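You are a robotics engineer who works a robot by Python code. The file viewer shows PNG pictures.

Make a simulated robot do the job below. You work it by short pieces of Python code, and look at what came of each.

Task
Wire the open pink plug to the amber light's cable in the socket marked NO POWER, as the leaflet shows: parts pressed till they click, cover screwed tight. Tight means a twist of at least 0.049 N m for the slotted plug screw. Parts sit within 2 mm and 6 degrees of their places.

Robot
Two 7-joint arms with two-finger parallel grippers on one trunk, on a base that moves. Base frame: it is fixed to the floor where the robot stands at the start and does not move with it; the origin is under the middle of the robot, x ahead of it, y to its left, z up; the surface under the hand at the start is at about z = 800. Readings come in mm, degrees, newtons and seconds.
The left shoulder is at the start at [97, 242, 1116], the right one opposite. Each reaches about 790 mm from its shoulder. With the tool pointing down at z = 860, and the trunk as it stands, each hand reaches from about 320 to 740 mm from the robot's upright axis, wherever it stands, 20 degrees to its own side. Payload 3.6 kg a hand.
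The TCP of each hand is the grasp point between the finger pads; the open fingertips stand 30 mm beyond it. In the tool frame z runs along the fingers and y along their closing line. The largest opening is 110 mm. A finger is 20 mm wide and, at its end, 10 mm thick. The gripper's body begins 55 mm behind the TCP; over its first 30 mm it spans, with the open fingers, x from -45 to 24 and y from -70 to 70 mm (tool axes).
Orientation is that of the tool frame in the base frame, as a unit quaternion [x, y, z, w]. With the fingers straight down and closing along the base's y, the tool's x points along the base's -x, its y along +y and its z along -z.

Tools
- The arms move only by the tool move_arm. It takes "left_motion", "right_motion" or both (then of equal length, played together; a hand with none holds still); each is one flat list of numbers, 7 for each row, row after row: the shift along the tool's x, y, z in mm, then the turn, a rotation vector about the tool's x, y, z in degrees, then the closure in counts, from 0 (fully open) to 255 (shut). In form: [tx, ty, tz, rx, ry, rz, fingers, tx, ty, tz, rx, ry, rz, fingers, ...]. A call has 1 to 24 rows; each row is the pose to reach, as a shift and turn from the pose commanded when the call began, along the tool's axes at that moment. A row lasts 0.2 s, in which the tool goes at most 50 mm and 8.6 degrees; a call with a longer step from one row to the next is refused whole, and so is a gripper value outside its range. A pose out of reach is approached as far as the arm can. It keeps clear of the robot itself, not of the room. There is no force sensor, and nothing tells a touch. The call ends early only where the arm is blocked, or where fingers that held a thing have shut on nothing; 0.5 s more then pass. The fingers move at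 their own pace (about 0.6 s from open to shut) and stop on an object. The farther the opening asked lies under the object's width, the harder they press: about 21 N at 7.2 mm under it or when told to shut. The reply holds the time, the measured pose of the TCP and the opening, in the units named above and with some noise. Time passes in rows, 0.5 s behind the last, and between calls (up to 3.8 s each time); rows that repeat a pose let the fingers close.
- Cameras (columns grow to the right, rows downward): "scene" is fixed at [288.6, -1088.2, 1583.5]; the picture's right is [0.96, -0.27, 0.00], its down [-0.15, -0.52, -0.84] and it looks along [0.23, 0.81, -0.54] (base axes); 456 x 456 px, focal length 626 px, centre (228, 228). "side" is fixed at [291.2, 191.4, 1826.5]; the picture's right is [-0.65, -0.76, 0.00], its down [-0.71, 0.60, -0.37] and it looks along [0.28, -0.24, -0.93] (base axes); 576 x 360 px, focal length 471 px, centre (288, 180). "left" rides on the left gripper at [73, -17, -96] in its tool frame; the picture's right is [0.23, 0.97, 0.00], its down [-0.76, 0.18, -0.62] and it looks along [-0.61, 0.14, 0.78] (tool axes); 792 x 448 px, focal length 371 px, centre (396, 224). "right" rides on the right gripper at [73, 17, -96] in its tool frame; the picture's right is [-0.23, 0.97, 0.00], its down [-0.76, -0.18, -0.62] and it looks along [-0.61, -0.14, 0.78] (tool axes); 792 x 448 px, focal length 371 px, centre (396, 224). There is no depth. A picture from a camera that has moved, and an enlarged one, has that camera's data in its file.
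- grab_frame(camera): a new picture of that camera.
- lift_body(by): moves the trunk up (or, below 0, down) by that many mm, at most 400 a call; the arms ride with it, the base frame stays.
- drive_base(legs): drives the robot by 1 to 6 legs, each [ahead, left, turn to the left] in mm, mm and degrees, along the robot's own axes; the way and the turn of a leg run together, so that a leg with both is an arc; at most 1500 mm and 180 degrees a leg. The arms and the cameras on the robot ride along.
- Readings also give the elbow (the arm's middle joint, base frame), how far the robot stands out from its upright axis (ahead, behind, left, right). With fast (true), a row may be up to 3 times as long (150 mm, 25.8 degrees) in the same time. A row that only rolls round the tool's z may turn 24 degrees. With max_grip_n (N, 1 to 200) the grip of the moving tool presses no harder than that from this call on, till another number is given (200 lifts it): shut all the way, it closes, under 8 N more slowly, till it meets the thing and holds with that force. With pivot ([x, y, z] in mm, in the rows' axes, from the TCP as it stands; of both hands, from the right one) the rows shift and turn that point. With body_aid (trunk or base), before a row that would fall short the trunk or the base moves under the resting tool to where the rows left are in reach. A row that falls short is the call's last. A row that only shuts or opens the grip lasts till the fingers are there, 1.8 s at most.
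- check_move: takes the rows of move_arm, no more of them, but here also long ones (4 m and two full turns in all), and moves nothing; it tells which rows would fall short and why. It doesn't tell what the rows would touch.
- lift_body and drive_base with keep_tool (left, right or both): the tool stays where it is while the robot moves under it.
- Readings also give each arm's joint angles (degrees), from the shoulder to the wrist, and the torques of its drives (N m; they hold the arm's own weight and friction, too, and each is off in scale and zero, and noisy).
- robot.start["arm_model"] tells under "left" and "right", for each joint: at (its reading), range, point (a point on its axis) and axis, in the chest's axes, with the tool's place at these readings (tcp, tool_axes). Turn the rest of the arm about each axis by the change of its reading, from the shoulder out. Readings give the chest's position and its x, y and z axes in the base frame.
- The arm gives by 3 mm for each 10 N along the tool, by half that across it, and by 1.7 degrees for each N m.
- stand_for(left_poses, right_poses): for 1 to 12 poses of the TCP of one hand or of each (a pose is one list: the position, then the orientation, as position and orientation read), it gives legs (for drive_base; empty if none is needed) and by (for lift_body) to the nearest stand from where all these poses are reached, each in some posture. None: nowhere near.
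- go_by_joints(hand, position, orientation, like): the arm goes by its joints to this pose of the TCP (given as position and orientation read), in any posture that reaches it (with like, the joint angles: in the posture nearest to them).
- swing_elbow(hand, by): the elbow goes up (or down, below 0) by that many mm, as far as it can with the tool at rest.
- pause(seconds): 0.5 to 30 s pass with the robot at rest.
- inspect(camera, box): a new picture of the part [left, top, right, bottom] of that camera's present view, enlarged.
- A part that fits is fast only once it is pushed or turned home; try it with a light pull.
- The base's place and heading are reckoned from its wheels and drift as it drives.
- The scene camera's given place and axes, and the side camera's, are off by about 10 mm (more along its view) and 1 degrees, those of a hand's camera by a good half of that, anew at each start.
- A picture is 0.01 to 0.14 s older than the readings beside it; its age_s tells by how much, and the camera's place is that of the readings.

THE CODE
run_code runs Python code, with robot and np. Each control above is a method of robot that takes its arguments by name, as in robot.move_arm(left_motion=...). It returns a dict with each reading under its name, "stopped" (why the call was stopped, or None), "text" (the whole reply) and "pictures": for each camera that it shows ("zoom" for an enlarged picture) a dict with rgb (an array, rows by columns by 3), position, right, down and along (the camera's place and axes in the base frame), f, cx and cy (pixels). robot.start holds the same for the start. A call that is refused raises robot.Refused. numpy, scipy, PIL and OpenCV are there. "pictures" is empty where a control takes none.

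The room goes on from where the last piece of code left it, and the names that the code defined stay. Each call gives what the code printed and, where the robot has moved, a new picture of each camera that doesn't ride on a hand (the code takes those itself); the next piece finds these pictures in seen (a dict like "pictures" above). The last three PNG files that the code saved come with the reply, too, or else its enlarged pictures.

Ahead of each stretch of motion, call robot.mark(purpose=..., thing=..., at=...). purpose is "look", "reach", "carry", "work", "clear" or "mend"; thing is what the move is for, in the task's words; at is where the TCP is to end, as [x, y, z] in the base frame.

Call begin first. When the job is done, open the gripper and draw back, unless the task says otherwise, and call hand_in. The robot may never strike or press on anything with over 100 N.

Request:
begin()

```text
The code runs in /workdir/runs/start0.
clock: 0.0
left_position: [339.7, 77.2, 1079.5]
left_orientation: [-0.001, 1.0, 0.0, 0.0]
left_finger_gap: 110.0
left_joint angles: [132.2, 28.6, -87.4, 124.4, -93.4, 108.0, -118.4]
left_joint torques: [15.35, 0.42, 4.93, -1.65, -0.03, -0.07, -0.06]
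left_elbow: [347.4, 364.5, 1260.9]
right_position: [348.5, -219.5, 1140.9]
right_orientation: [0.0, 1.0, 0.0, 0.0]
right_finger_gap: 109.7
right_joint angles: [131.9, 54.0, -76.9, 124.4, -106.5, 139.4, -154.7]
right_joint torques: [9.3, -2.8, 4.63, -3.17, 0.08, 0.03, -0.03]
right_elbow: [272.1, -476.6, 1221.1]
trunk travel left (down, up): [-233.0, 530.0]
robot x, y, heading: [4.8, -1.0, -0.2]
stands out: [420.0, 271.0, 423.0, 545.0]
chest position: [76.2, 0.0, 1120.3]
chest axes: [[0.9767, 0.0, -0.2146], [0.0, 1.0, 0.0001], [0.2146, -0.0001, 0.9767]]
at 0 s; pictures: scene, side
```

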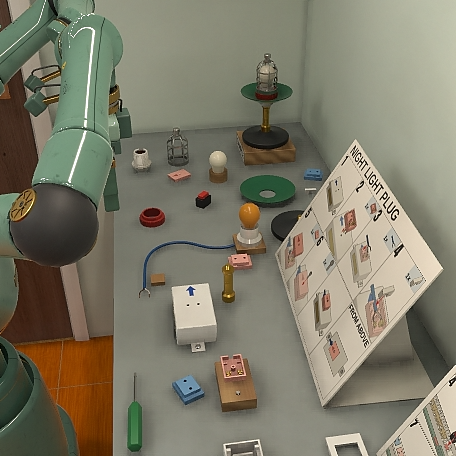

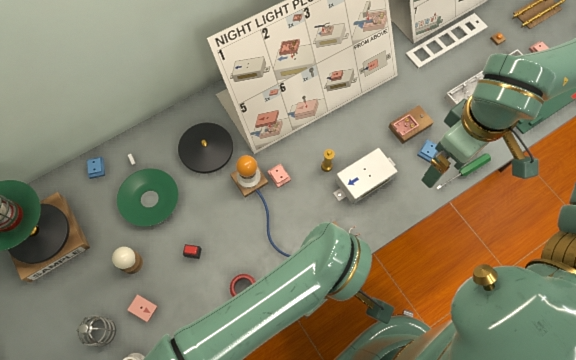

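```python
from PIL import Image
import cv2
print(robot.start.keys())
def sv(p,name):
    Image.fromarray(np.asarray(p['rgb']).astype(np.uint8)).save(name)
r=robot.inspect(camera="side",box=[200,0,400,150]); p=r['pictures']['zoom']; print(r['text']); print({k:v for k,v in p.items() if k!='rgb'},p['rgb'].shape); sv(p,'a.png')
r=robot.grab_frame(camera="left"); sv(r['pictures']['left'],'b.png')
r=robot.grab_frame(camera="right"); sv(r['pictures']['right'],'c.png')
print(robot.start['arm_model'])
```

```text
dict_keys(['stopped', 'text', 'clock', 'left_position', 'left_orientation', 'left_finger_gap', 'left_joint angles', 'left_joint torques', 'left_elbow', 'right_position', 'right_orientation', 'right_finger_gap', 'right_joint angles', 'right_joint torques', 'right_elbow', 'trunk travel left (down, up)', 'robot x, y, heading', 'stands out', 'chest position', 'chest axes', 'pictures', 'arm_model'])
2.40 times; it has an f, cx and cy of its own
{'position': array([ 291.2,  191.4, 1826.5]), 'right': array([-0.6506, -0.7594,  0.    ]), 'down': array([-0.7061,  0.6049, -0.3682]), 'along': array([ 0.2796, -0.2395, -0.9298]), 'f': 1130.3, 'cx': 259.2, 'cy': 432.0, 'age_s': 0.044} (360, 576, 3)
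{'left': {'at': [132.17, 28.58, -87.4, 124.4, -93.45, 108.04, -118.36], 'range': [[-66.0, 170.0], [-23.0, 147.0], [-147.0, 147.0], [2.0, 144.0], [-164.0, 164.0], [-164.0, 164.0], [-172.0, 172.0]], 'point': [[19.4, 173.8, 0.2], [19.4, 241.8, 0.1], [80.2, 286.6, 55.4], [231.8, 365.5, 194.5], [243.5, 270.9, 210.8], [223.7, 76.2, 202.9], [235.5, 76.2, 149.2]], 'axis': [[0.0, -1.0, 0.0001], [-0.6718, 0.0001, 0.7408], [-0.6505, -0.4784, -0.5899], [0.6872, -0.04, -0.7254], [0.1007, 0.9941, 0.0406], [0.6365, 0.4121, 0.652], [-0.2147, -0.0001, 0.9767]], 'slides': [False, False, False, False, False, False, False], 'tcp': [264.5, 76.2, 17.3], 'tool_axes': [[-0.9767, -0.0011, -0.2147], [-0.001, 1.0, -0.0002], [0.2147, 0.0001, -0.9767]]}, 'right': {'at': [131.9, 54.02, -76.9, 124.43, -106.54, 139.41, -154.74], 'range': [[-66.0, 170.0], [-23.0, 147.0], [-147.0, 147.0], [2.0, 144.0], [-164.0, 164.0], [-164.0, 164.0], [-172.0, 172.0]], 'point': [[19.3, -173.6, 0.2], [19.3, -241.6, 0.2], [60.3, -317.4, 36.9], [168.4, -477.4, 143.0], [196.4, -401.8, 196.3], [218.2, -219.7, 265.1], [230.0, -219.7, 211.4]], 'axis': [[0.0, -1.0, 0.0001], [0.6683, -0.0001, -0.7439], [0.4371, -0.8092, 0.3927], [-0.7873, -0.1331, 0.6021], [0.1116, 0.9295, 0.3514], [-0.2535, 0.7832, -0.5678], [0.2146, 0.0, -0.9767]], 'slides': [False, False, False, False, False, False, False], 'tcp': [259.0, -219.7, 79.5], 'tool_axes': [[-0.9767, 0.0002, -0.2146], [0.0002, 1.0, 0.0], [0.2146, 0.0, -0.9767]]}}
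at 0 s; pictures: a.png, b.png, c.png
```

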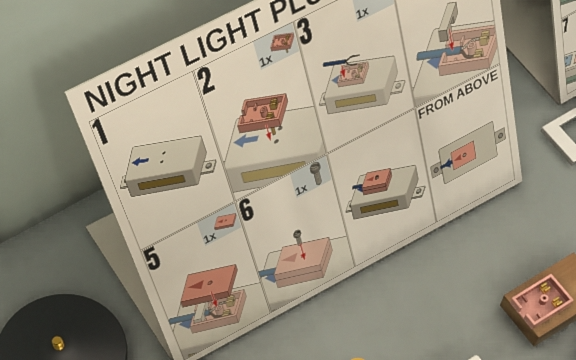

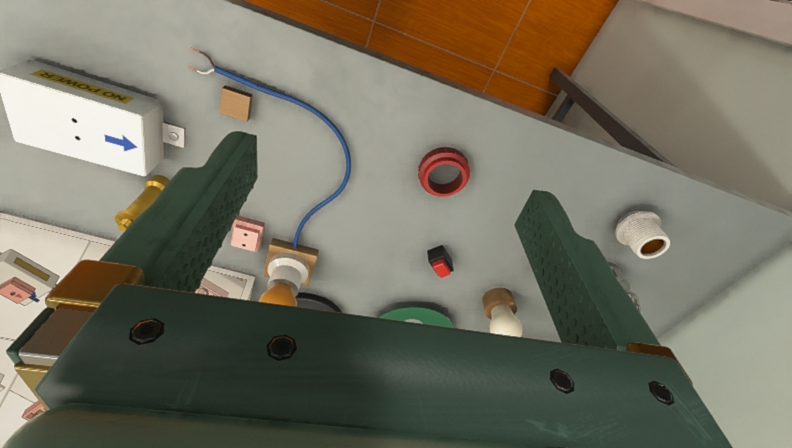

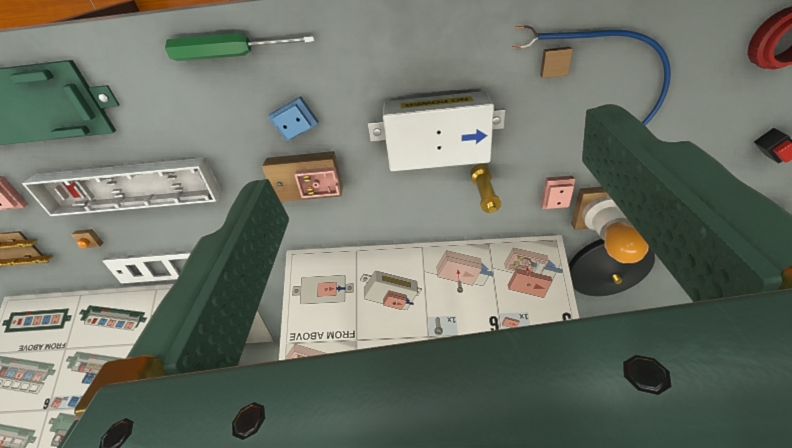

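```python
def zoom(cam,box,name=None,scale=1):
    r=robot.inspect(camera=cam,box=[int(b) for b in box]); p=r['pictures']['zoom']
    if name:
        im=Image.fromarray(np.asarray(p['rgb']).astype(np.uint8))
        if scale!=1: im=im.resize((int(im.width*scale),int(im.height*scale)),Image.LANCZOS)
        im.save(name)
    return p
zoom('side',[255,0,351,80],'a.png',2)
zoom('side',[315,0,411,60],'b.png',2)
zoom('side',[240,70,336,145],'c.png',2)
```

```text
at 0 s; pictures: a.png, b.png, c.png
```

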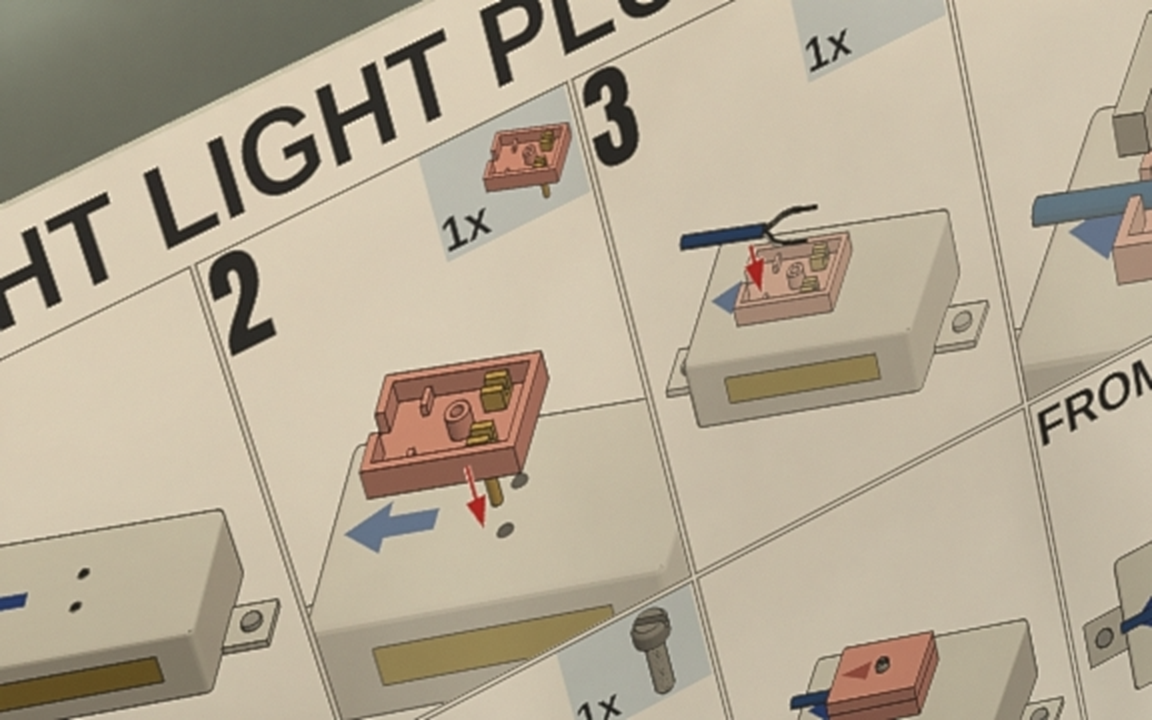

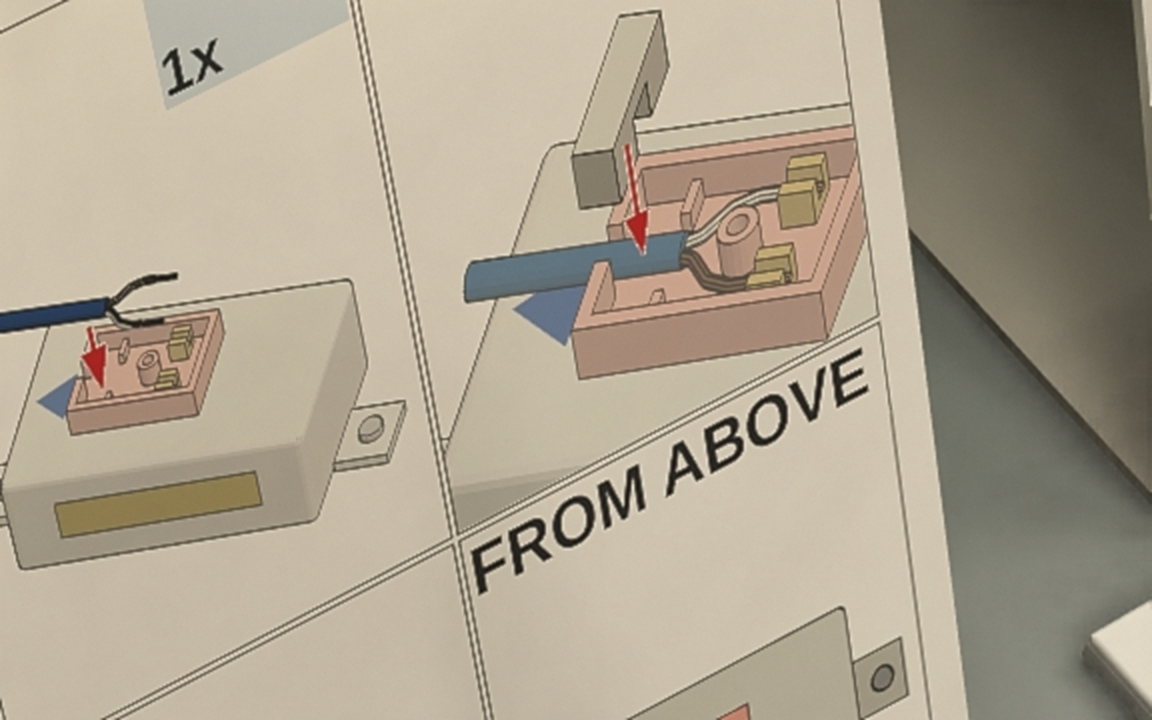

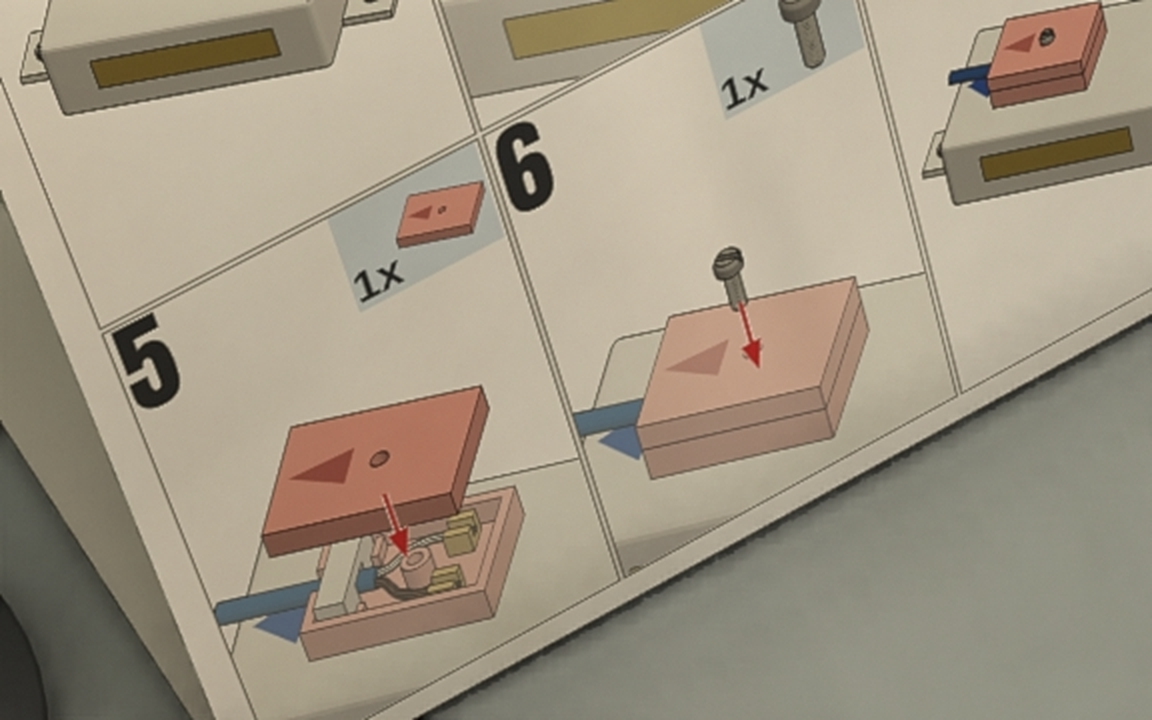

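```python
zoom('scene',[340,190,440,330],'a.png',2)
zoom('side',[70,130,200,200],'b.png',2)
zoom('side',[100,230,220,330],'c.png',2)
```

```text
at 0 s; pictures: a.png, b.png, c.png
```

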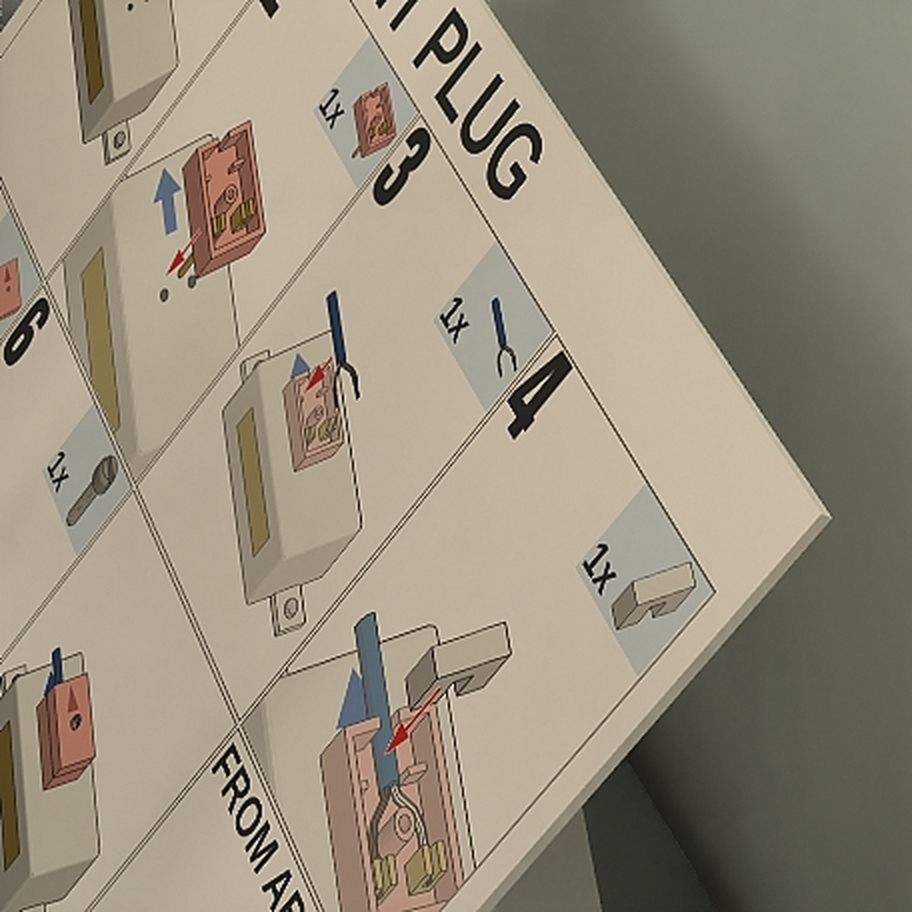

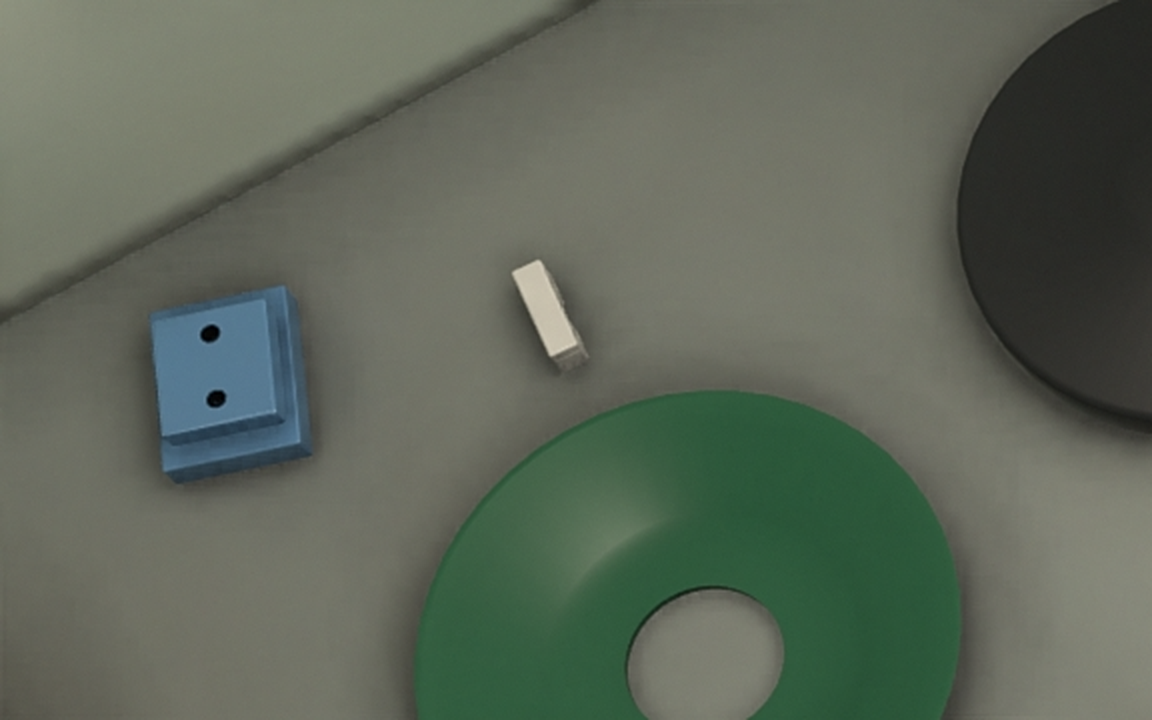

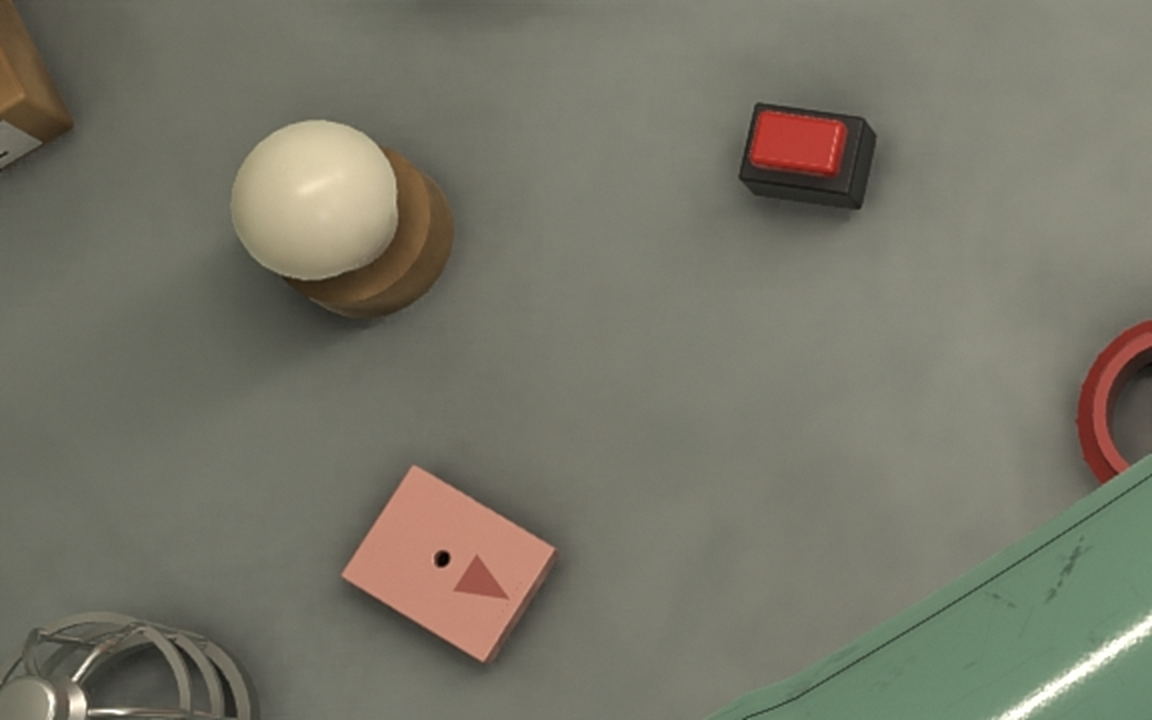

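```python
zoom('right',[240,140,372,215],'a.png',1.5)
zoom('right',[490,10,622,85],'b.png',1.5)
zoom('right',[155,0,330,100],'c.png',1.5)
```

```text
at 0 s; pictures: a.png, b.png, c.png
```

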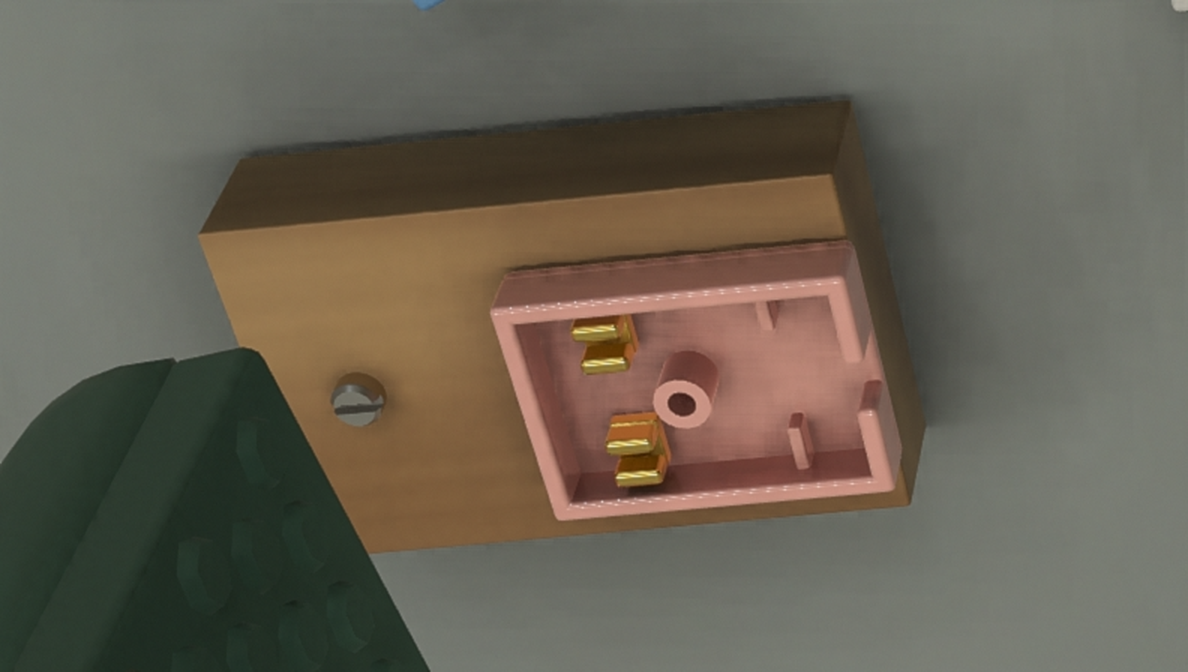

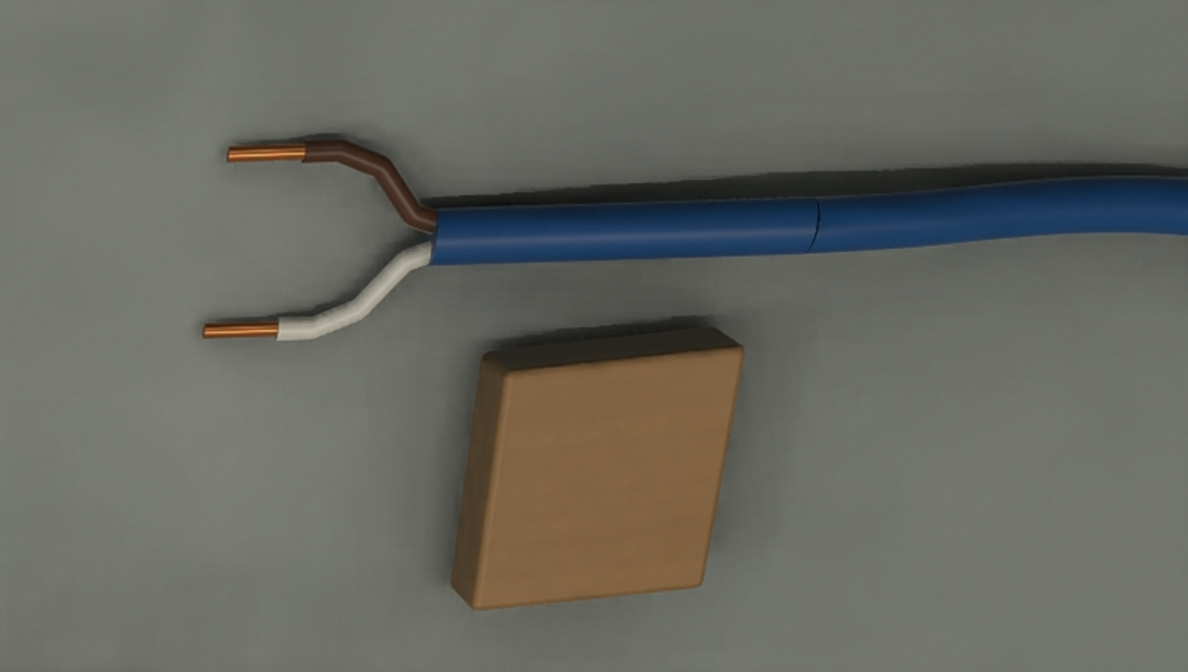

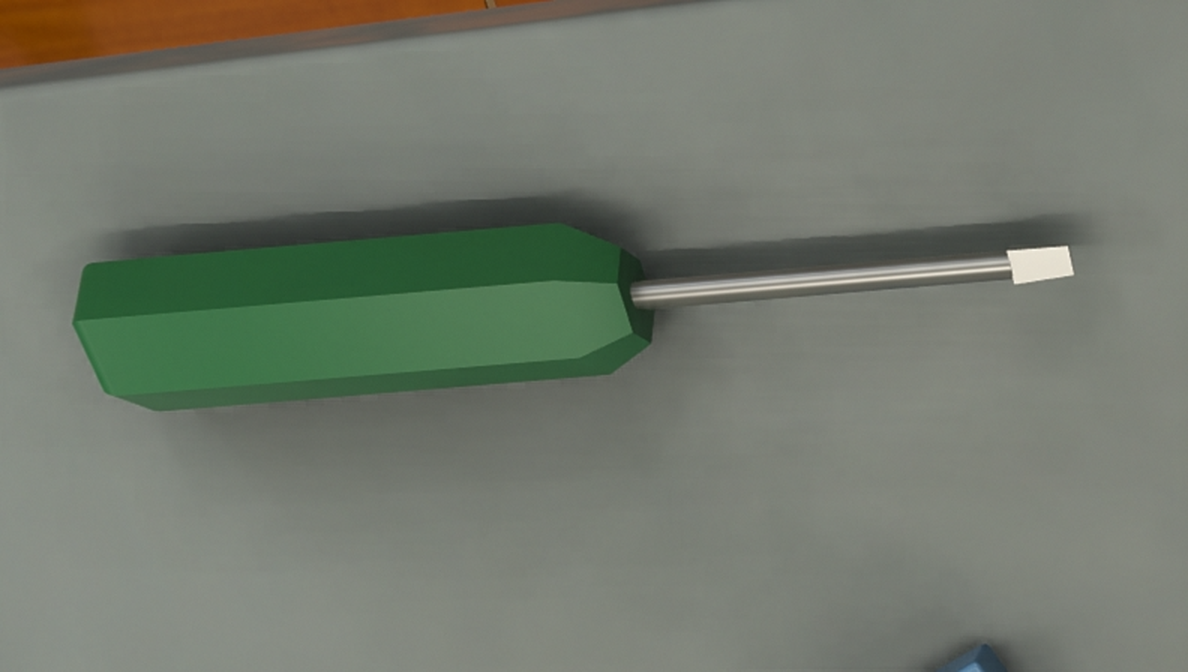

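```python
from scipy.spatial.transform import Rotation as Rot
import pickle
np.set_printoptions(precision=2,suppress=True,linewidth=160)
for i in range(3):
    r=robot.grab_frame(camera='right'); p=r['pictures']['right']; print([k for k in r.keys()] if i==0 else '', r['text']); print({k:(np.round(v,4).tolist() if k!='rgb' else 0) for k,v in p.items()})
PICS={}
def snap(name,cam,box=None,out=None,scale=1):
    if box is None:
        p=robot.grab_frame(camera=cam)['pictures'][cam]
    else:
        p=robot.inspect(camera=cam,box=[int(round(b)) for b in box])['pictures']['zoom']
    p=dict(p); p['cam']=cam; PICS[name]=p
    if out: show(name,out,scale)
    return p
def show(name,out,scale=1,crop=None):
    im=Image.fromarray(np.asarray(PICS[name]['rgb']).astype(np.uint8))
    if crop: im=im.crop(crop)
    if scale!=1: im=im.resize((int(im.width*scale),int(im.height*scale)),Image.LANCZOS)
    im.save(out)
def ray(p,u,v):
    d=p['along']+p['right']*(u-p['cx'])/p['f']+p['down']*(v-p['cy'])/p['f']
    return np.array(p['position']),d/np.linalg.norm(d)
def onz(p,u,v,z):
    o,d=ray(p,u,v); return o+d*(z-o[2])/d[2]
def proj(p,X):
    d=np.asarray(X,float)-p['position']; z=d@p['along']
    return np.stack([p['cx']+p['f']*(d@p['right'])/z,p['cy']+p['f']*(d@p['down'])/z],-1)
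def tri(obs):
    A=np.zeros((3,3));b=np.zeros(3)
    for p,u,v in obs:
        o,d=ray(p,u,v);M=np.eye(3)-np.outer(d,d);A+=M;b+=M@o
    X=np.linalg.solve(A,b)
    return X,[round(float(np.linalg.norm(np.cross(X-ray(p,u,v)[0],ray(p,u,v)[1]))),2) for p,u,v in obs]
for c in ['left','right','side','scene']: snap(c+'0',c)
snap('r0_sock','right',[360,85,520,175],'a.png',1.5)
snap('l0_sock','left',[0,55,200,180],'b.png',1.5)
snap('s0_sock','side',[320,145,416,205],'c.png',2)
```

```text
['stopped', 'text', 'taken', 'pictures'] taken
{'position': [276.0, -203.3, 1236.8], 'right': [0.2268, 0.9739, 0.0008], 'down': [0.7625, -0.178, 0.6221], 'along': [0.606, -0.1405, -0.783], 'f': 371.0, 'cx': 396.0, 'cy': 224.0, 'age_s': 0.04, 'rgb': 0}
 taken
{'position': [276.0, -203.3, 1236.8], 'right': [0.2268, 0.9739, 0.0008], 'down': [0.7625, -0.178, 0.6221], 'along': [0.606, -0.1405, -0.783], 'f': 371.0, 'cx': 396.0, 'cy': 224.0, 'age_s': 0.04, 'rgb': 0}
 taken
{'position': [276.0, -203.3, 1236.8], 'right': [0.2268, 0.9739, 0.0008], 'down': [0.7625, -0.178, 0.6221], 'along': [0.606, -0.1405, -0.783], 'f': 371.0, 'cx': 396.0, 'cy': 224.0, 'age_s': 0.04, 'rgb': 0}
at 0 s; pictures: a.png, b.png, c.png
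```

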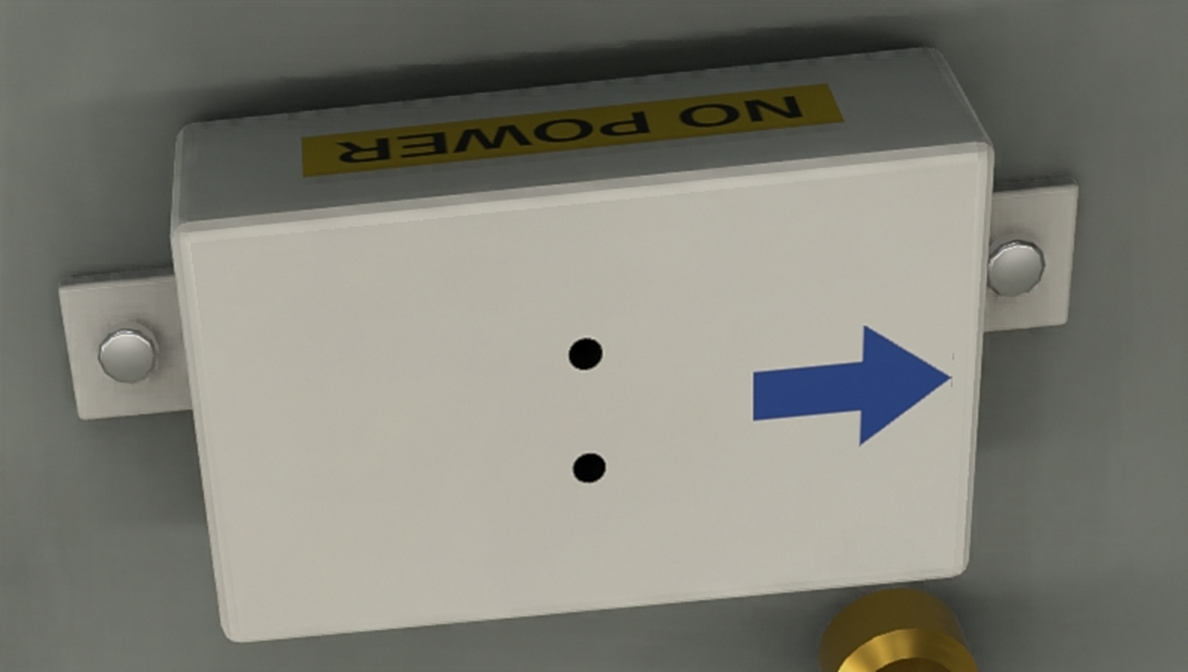

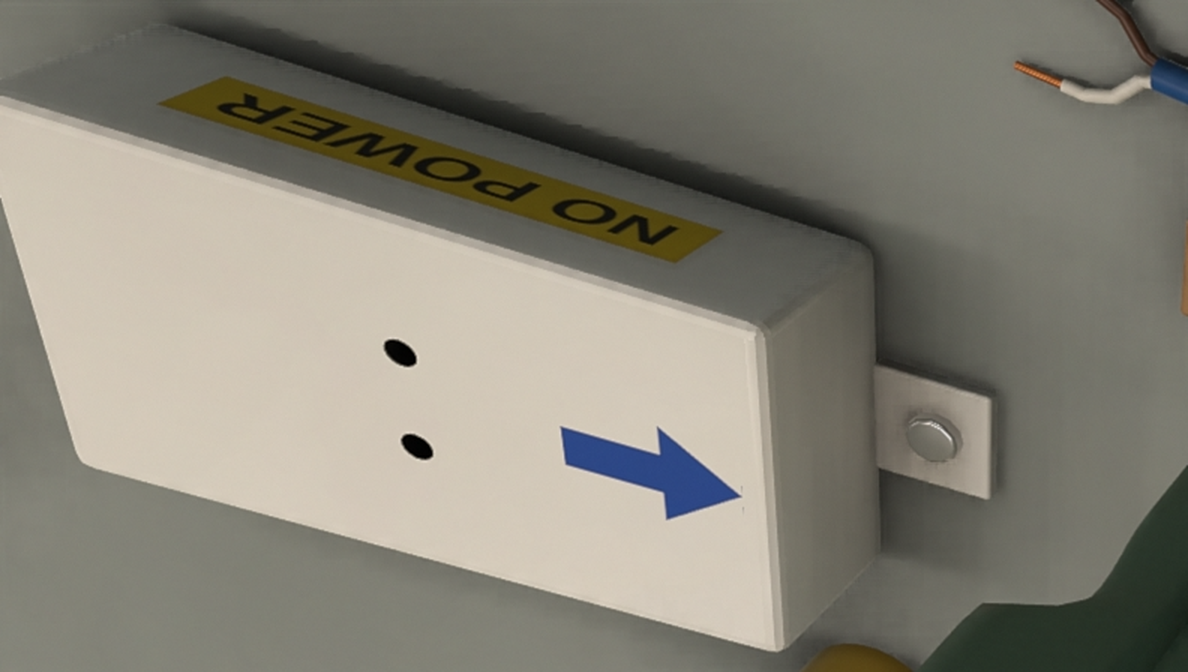

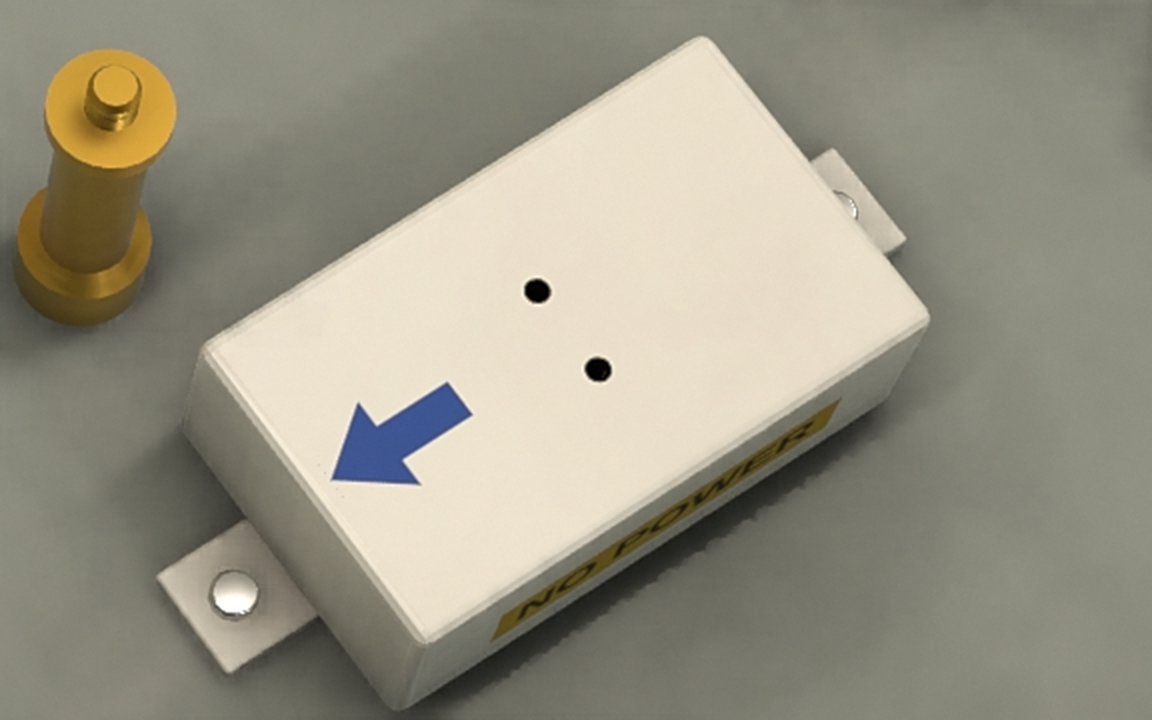

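```python
P=PICS
def o(n,u,v,s=1): return (PICS[n],u/s,v/s)
print(tri([o('r0_sock',585.5,353.5,1.5),o('l0_sock',400,353,1.5),o('s0_sock',598,369,2)]))
print(tri([o('r0_sock',589.5,467.5,1.5),o('l0_sock',417,446.5,1.5),o('s0_sock',537.5,290.5,2)]))
print(tri([o('r0_sock',952,377,1.5),o('l0_sock',742,496,1.5),o('s0_sock',330,480,2)]))
print(tri([o('r0_sock',585.5,353.5,1.5),o('l0_sock',400,353,1.5)]))
print(tri([o('r0_sock',589.5,467.5,1.5),o('l0_sock',417,446.5,1.5)]))
print(tri([o('r0_sock',952,377,1.5),o('l0_sock',742,496,1.5)]))
snap('c0_sock','scene',[160,275,240,355],'a.png',2)
snap('c0_plug','scene',[198,340,274,416],'b.png',2)
snap('s0_plug','side',[365,95,461,155],'c.png',2)
snap('r0_plug','right',[240,140,372,215])
snap('r0_cable','right',[490,10,622,85])
snap('r0_sd','right',[155,0,330,100])
```

```text
(array([ 468.88, -200.41,  847.  ]), [8.3, 2.66, 7.73])
(array([ 487.89, -203.01,  846.38]), [8.14, 2.37, 7.78])
(array([ 483.86, -146.73,  849.51]), [8.06, 1.75, 8.03])
(array([ 464.26, -195.95,  849.69]), [4.41, 4.41])
(array([ 482.87, -198.33,  849.44]), [4.09, 4.09])
(array([ 478.47, -142.95,  852.49]), [3.75, 3.75])
at 0 s; pictures: a.png, b.png, c.png
```

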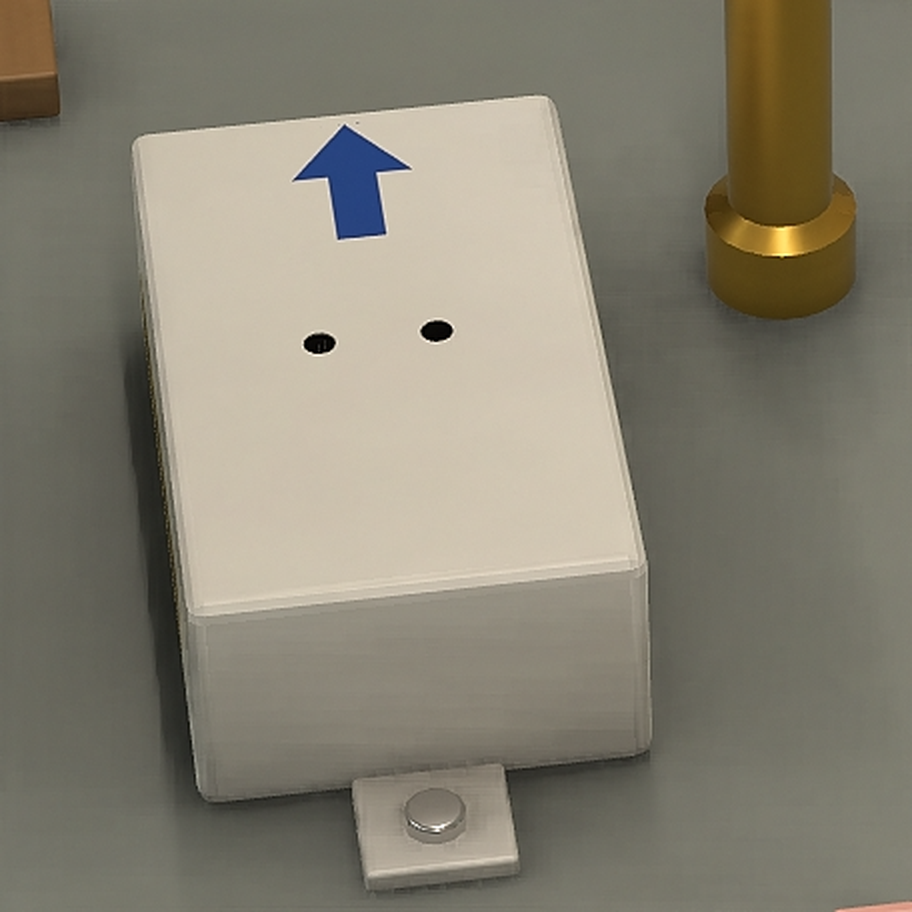

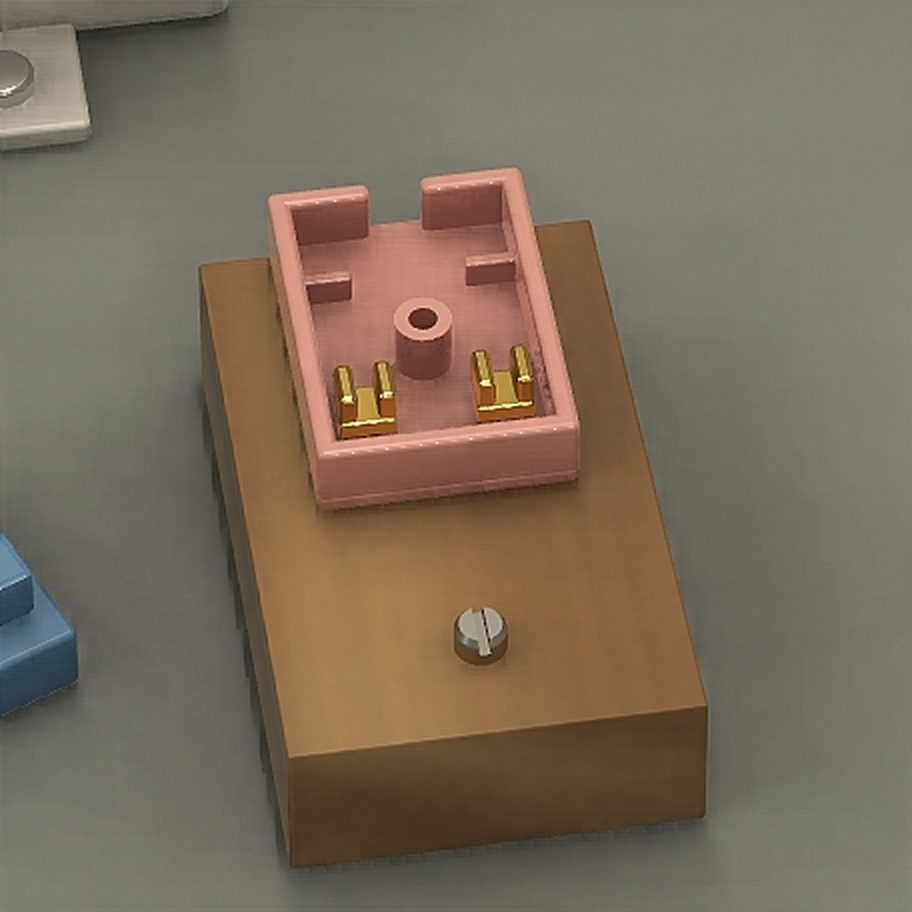

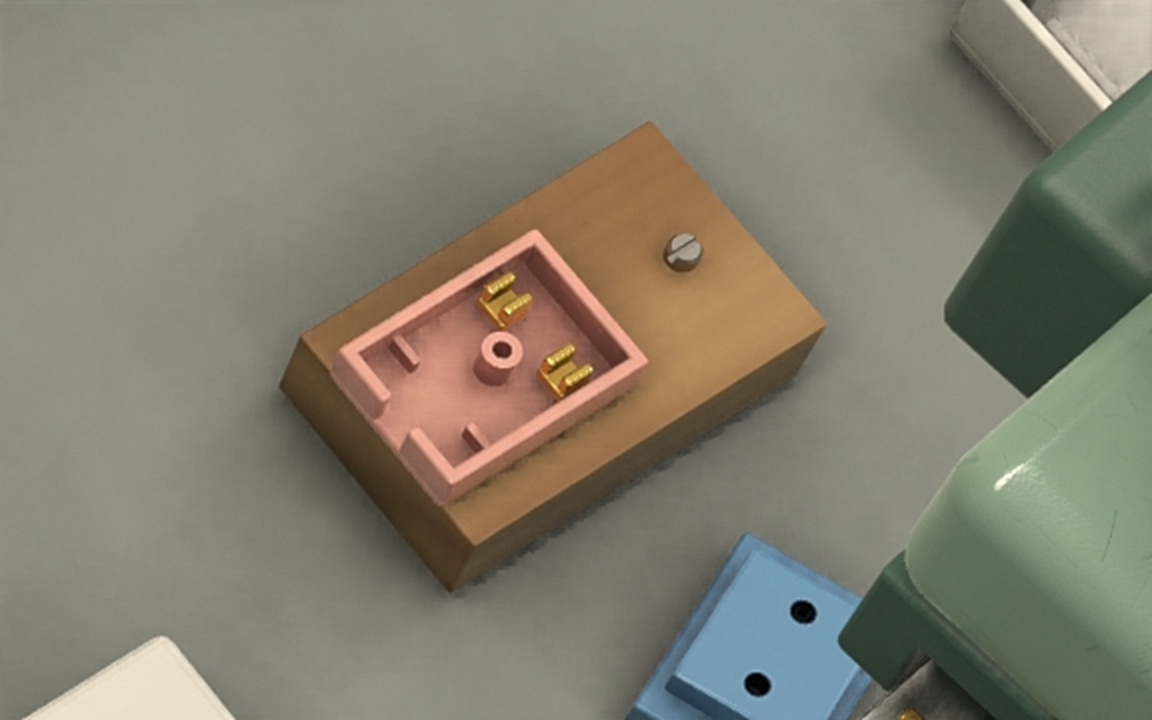

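```python
snap('l0_cable','left',[170,35,302,125],'a.png',1.5)
snap('c0_cable','scene',[120,235,196,311],'b.png',2)
snap('c0_sd','scene',[95,365,185,455],'c.png',2)
```

```text
at 0 s; pictures: a.png, b.png, c.png
```

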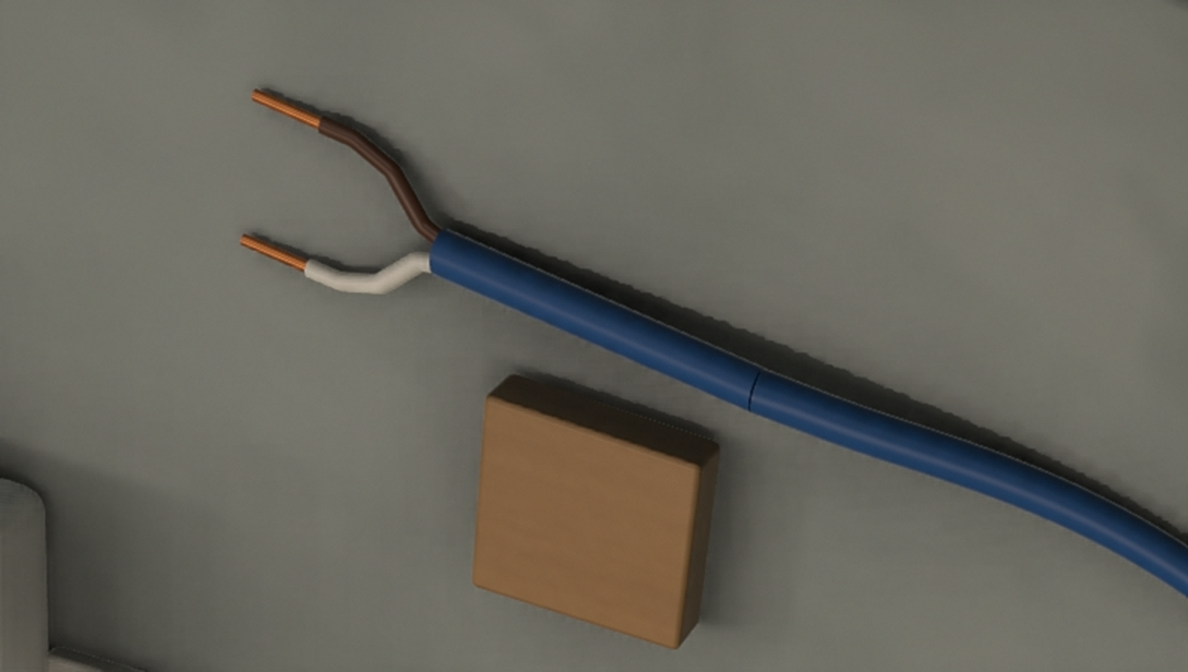

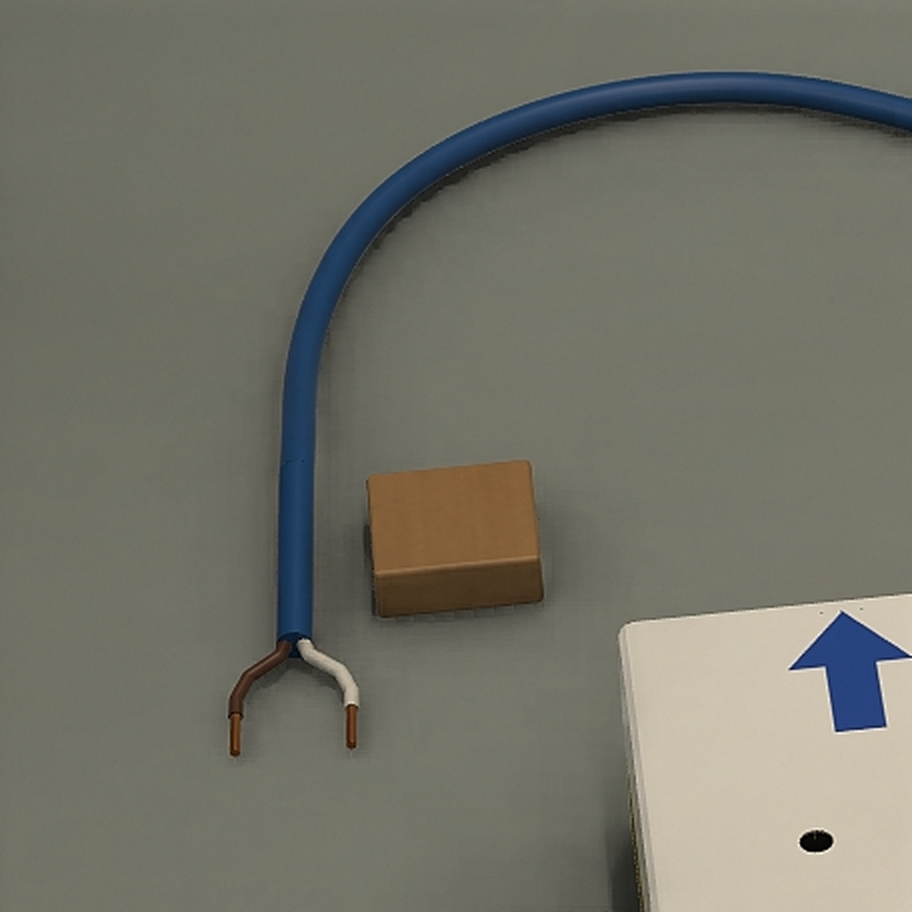

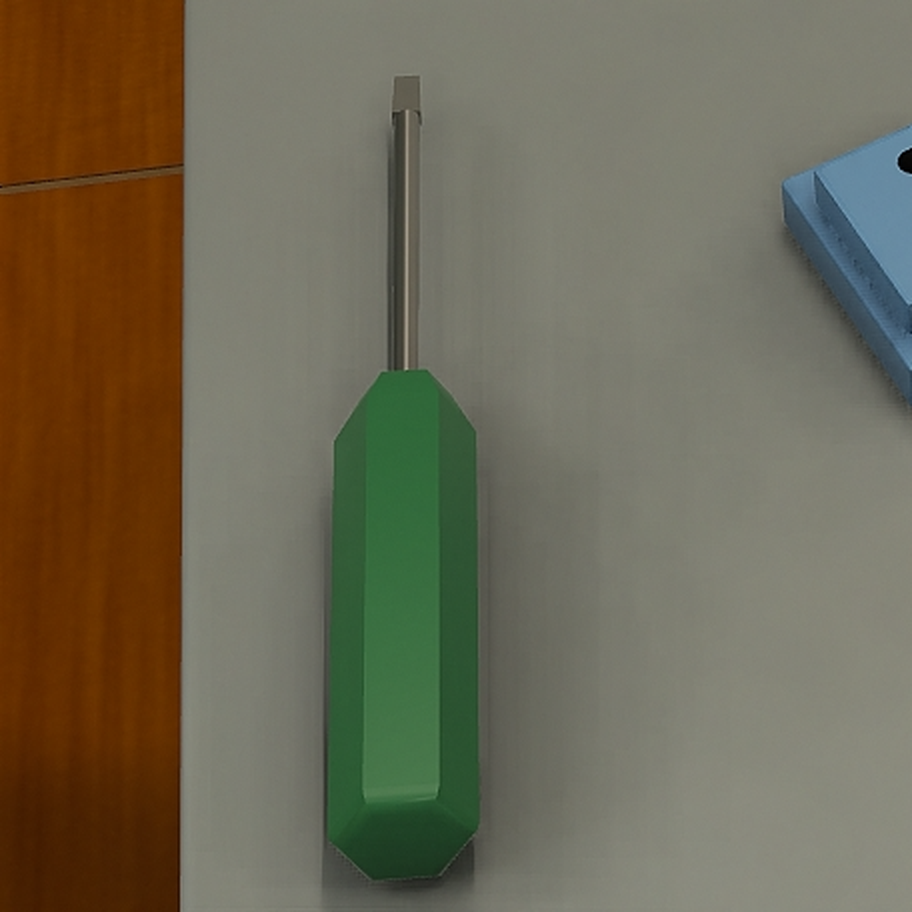

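```python
snap('c0_cover','scene',[150,140,226,216],'a.png',2)
snap('c0_grip','scene',[270,145,346,221],'b.png',2)
snap('s0_sd','side',[410,135,506,195],'c.png',2)
snap('s0_grip','side',[70,130,200,200]);snap('s0_cover','side',[100,230,220,330]);
```

```text
at 0 s; pictures: a.png, b.png, c.png
```

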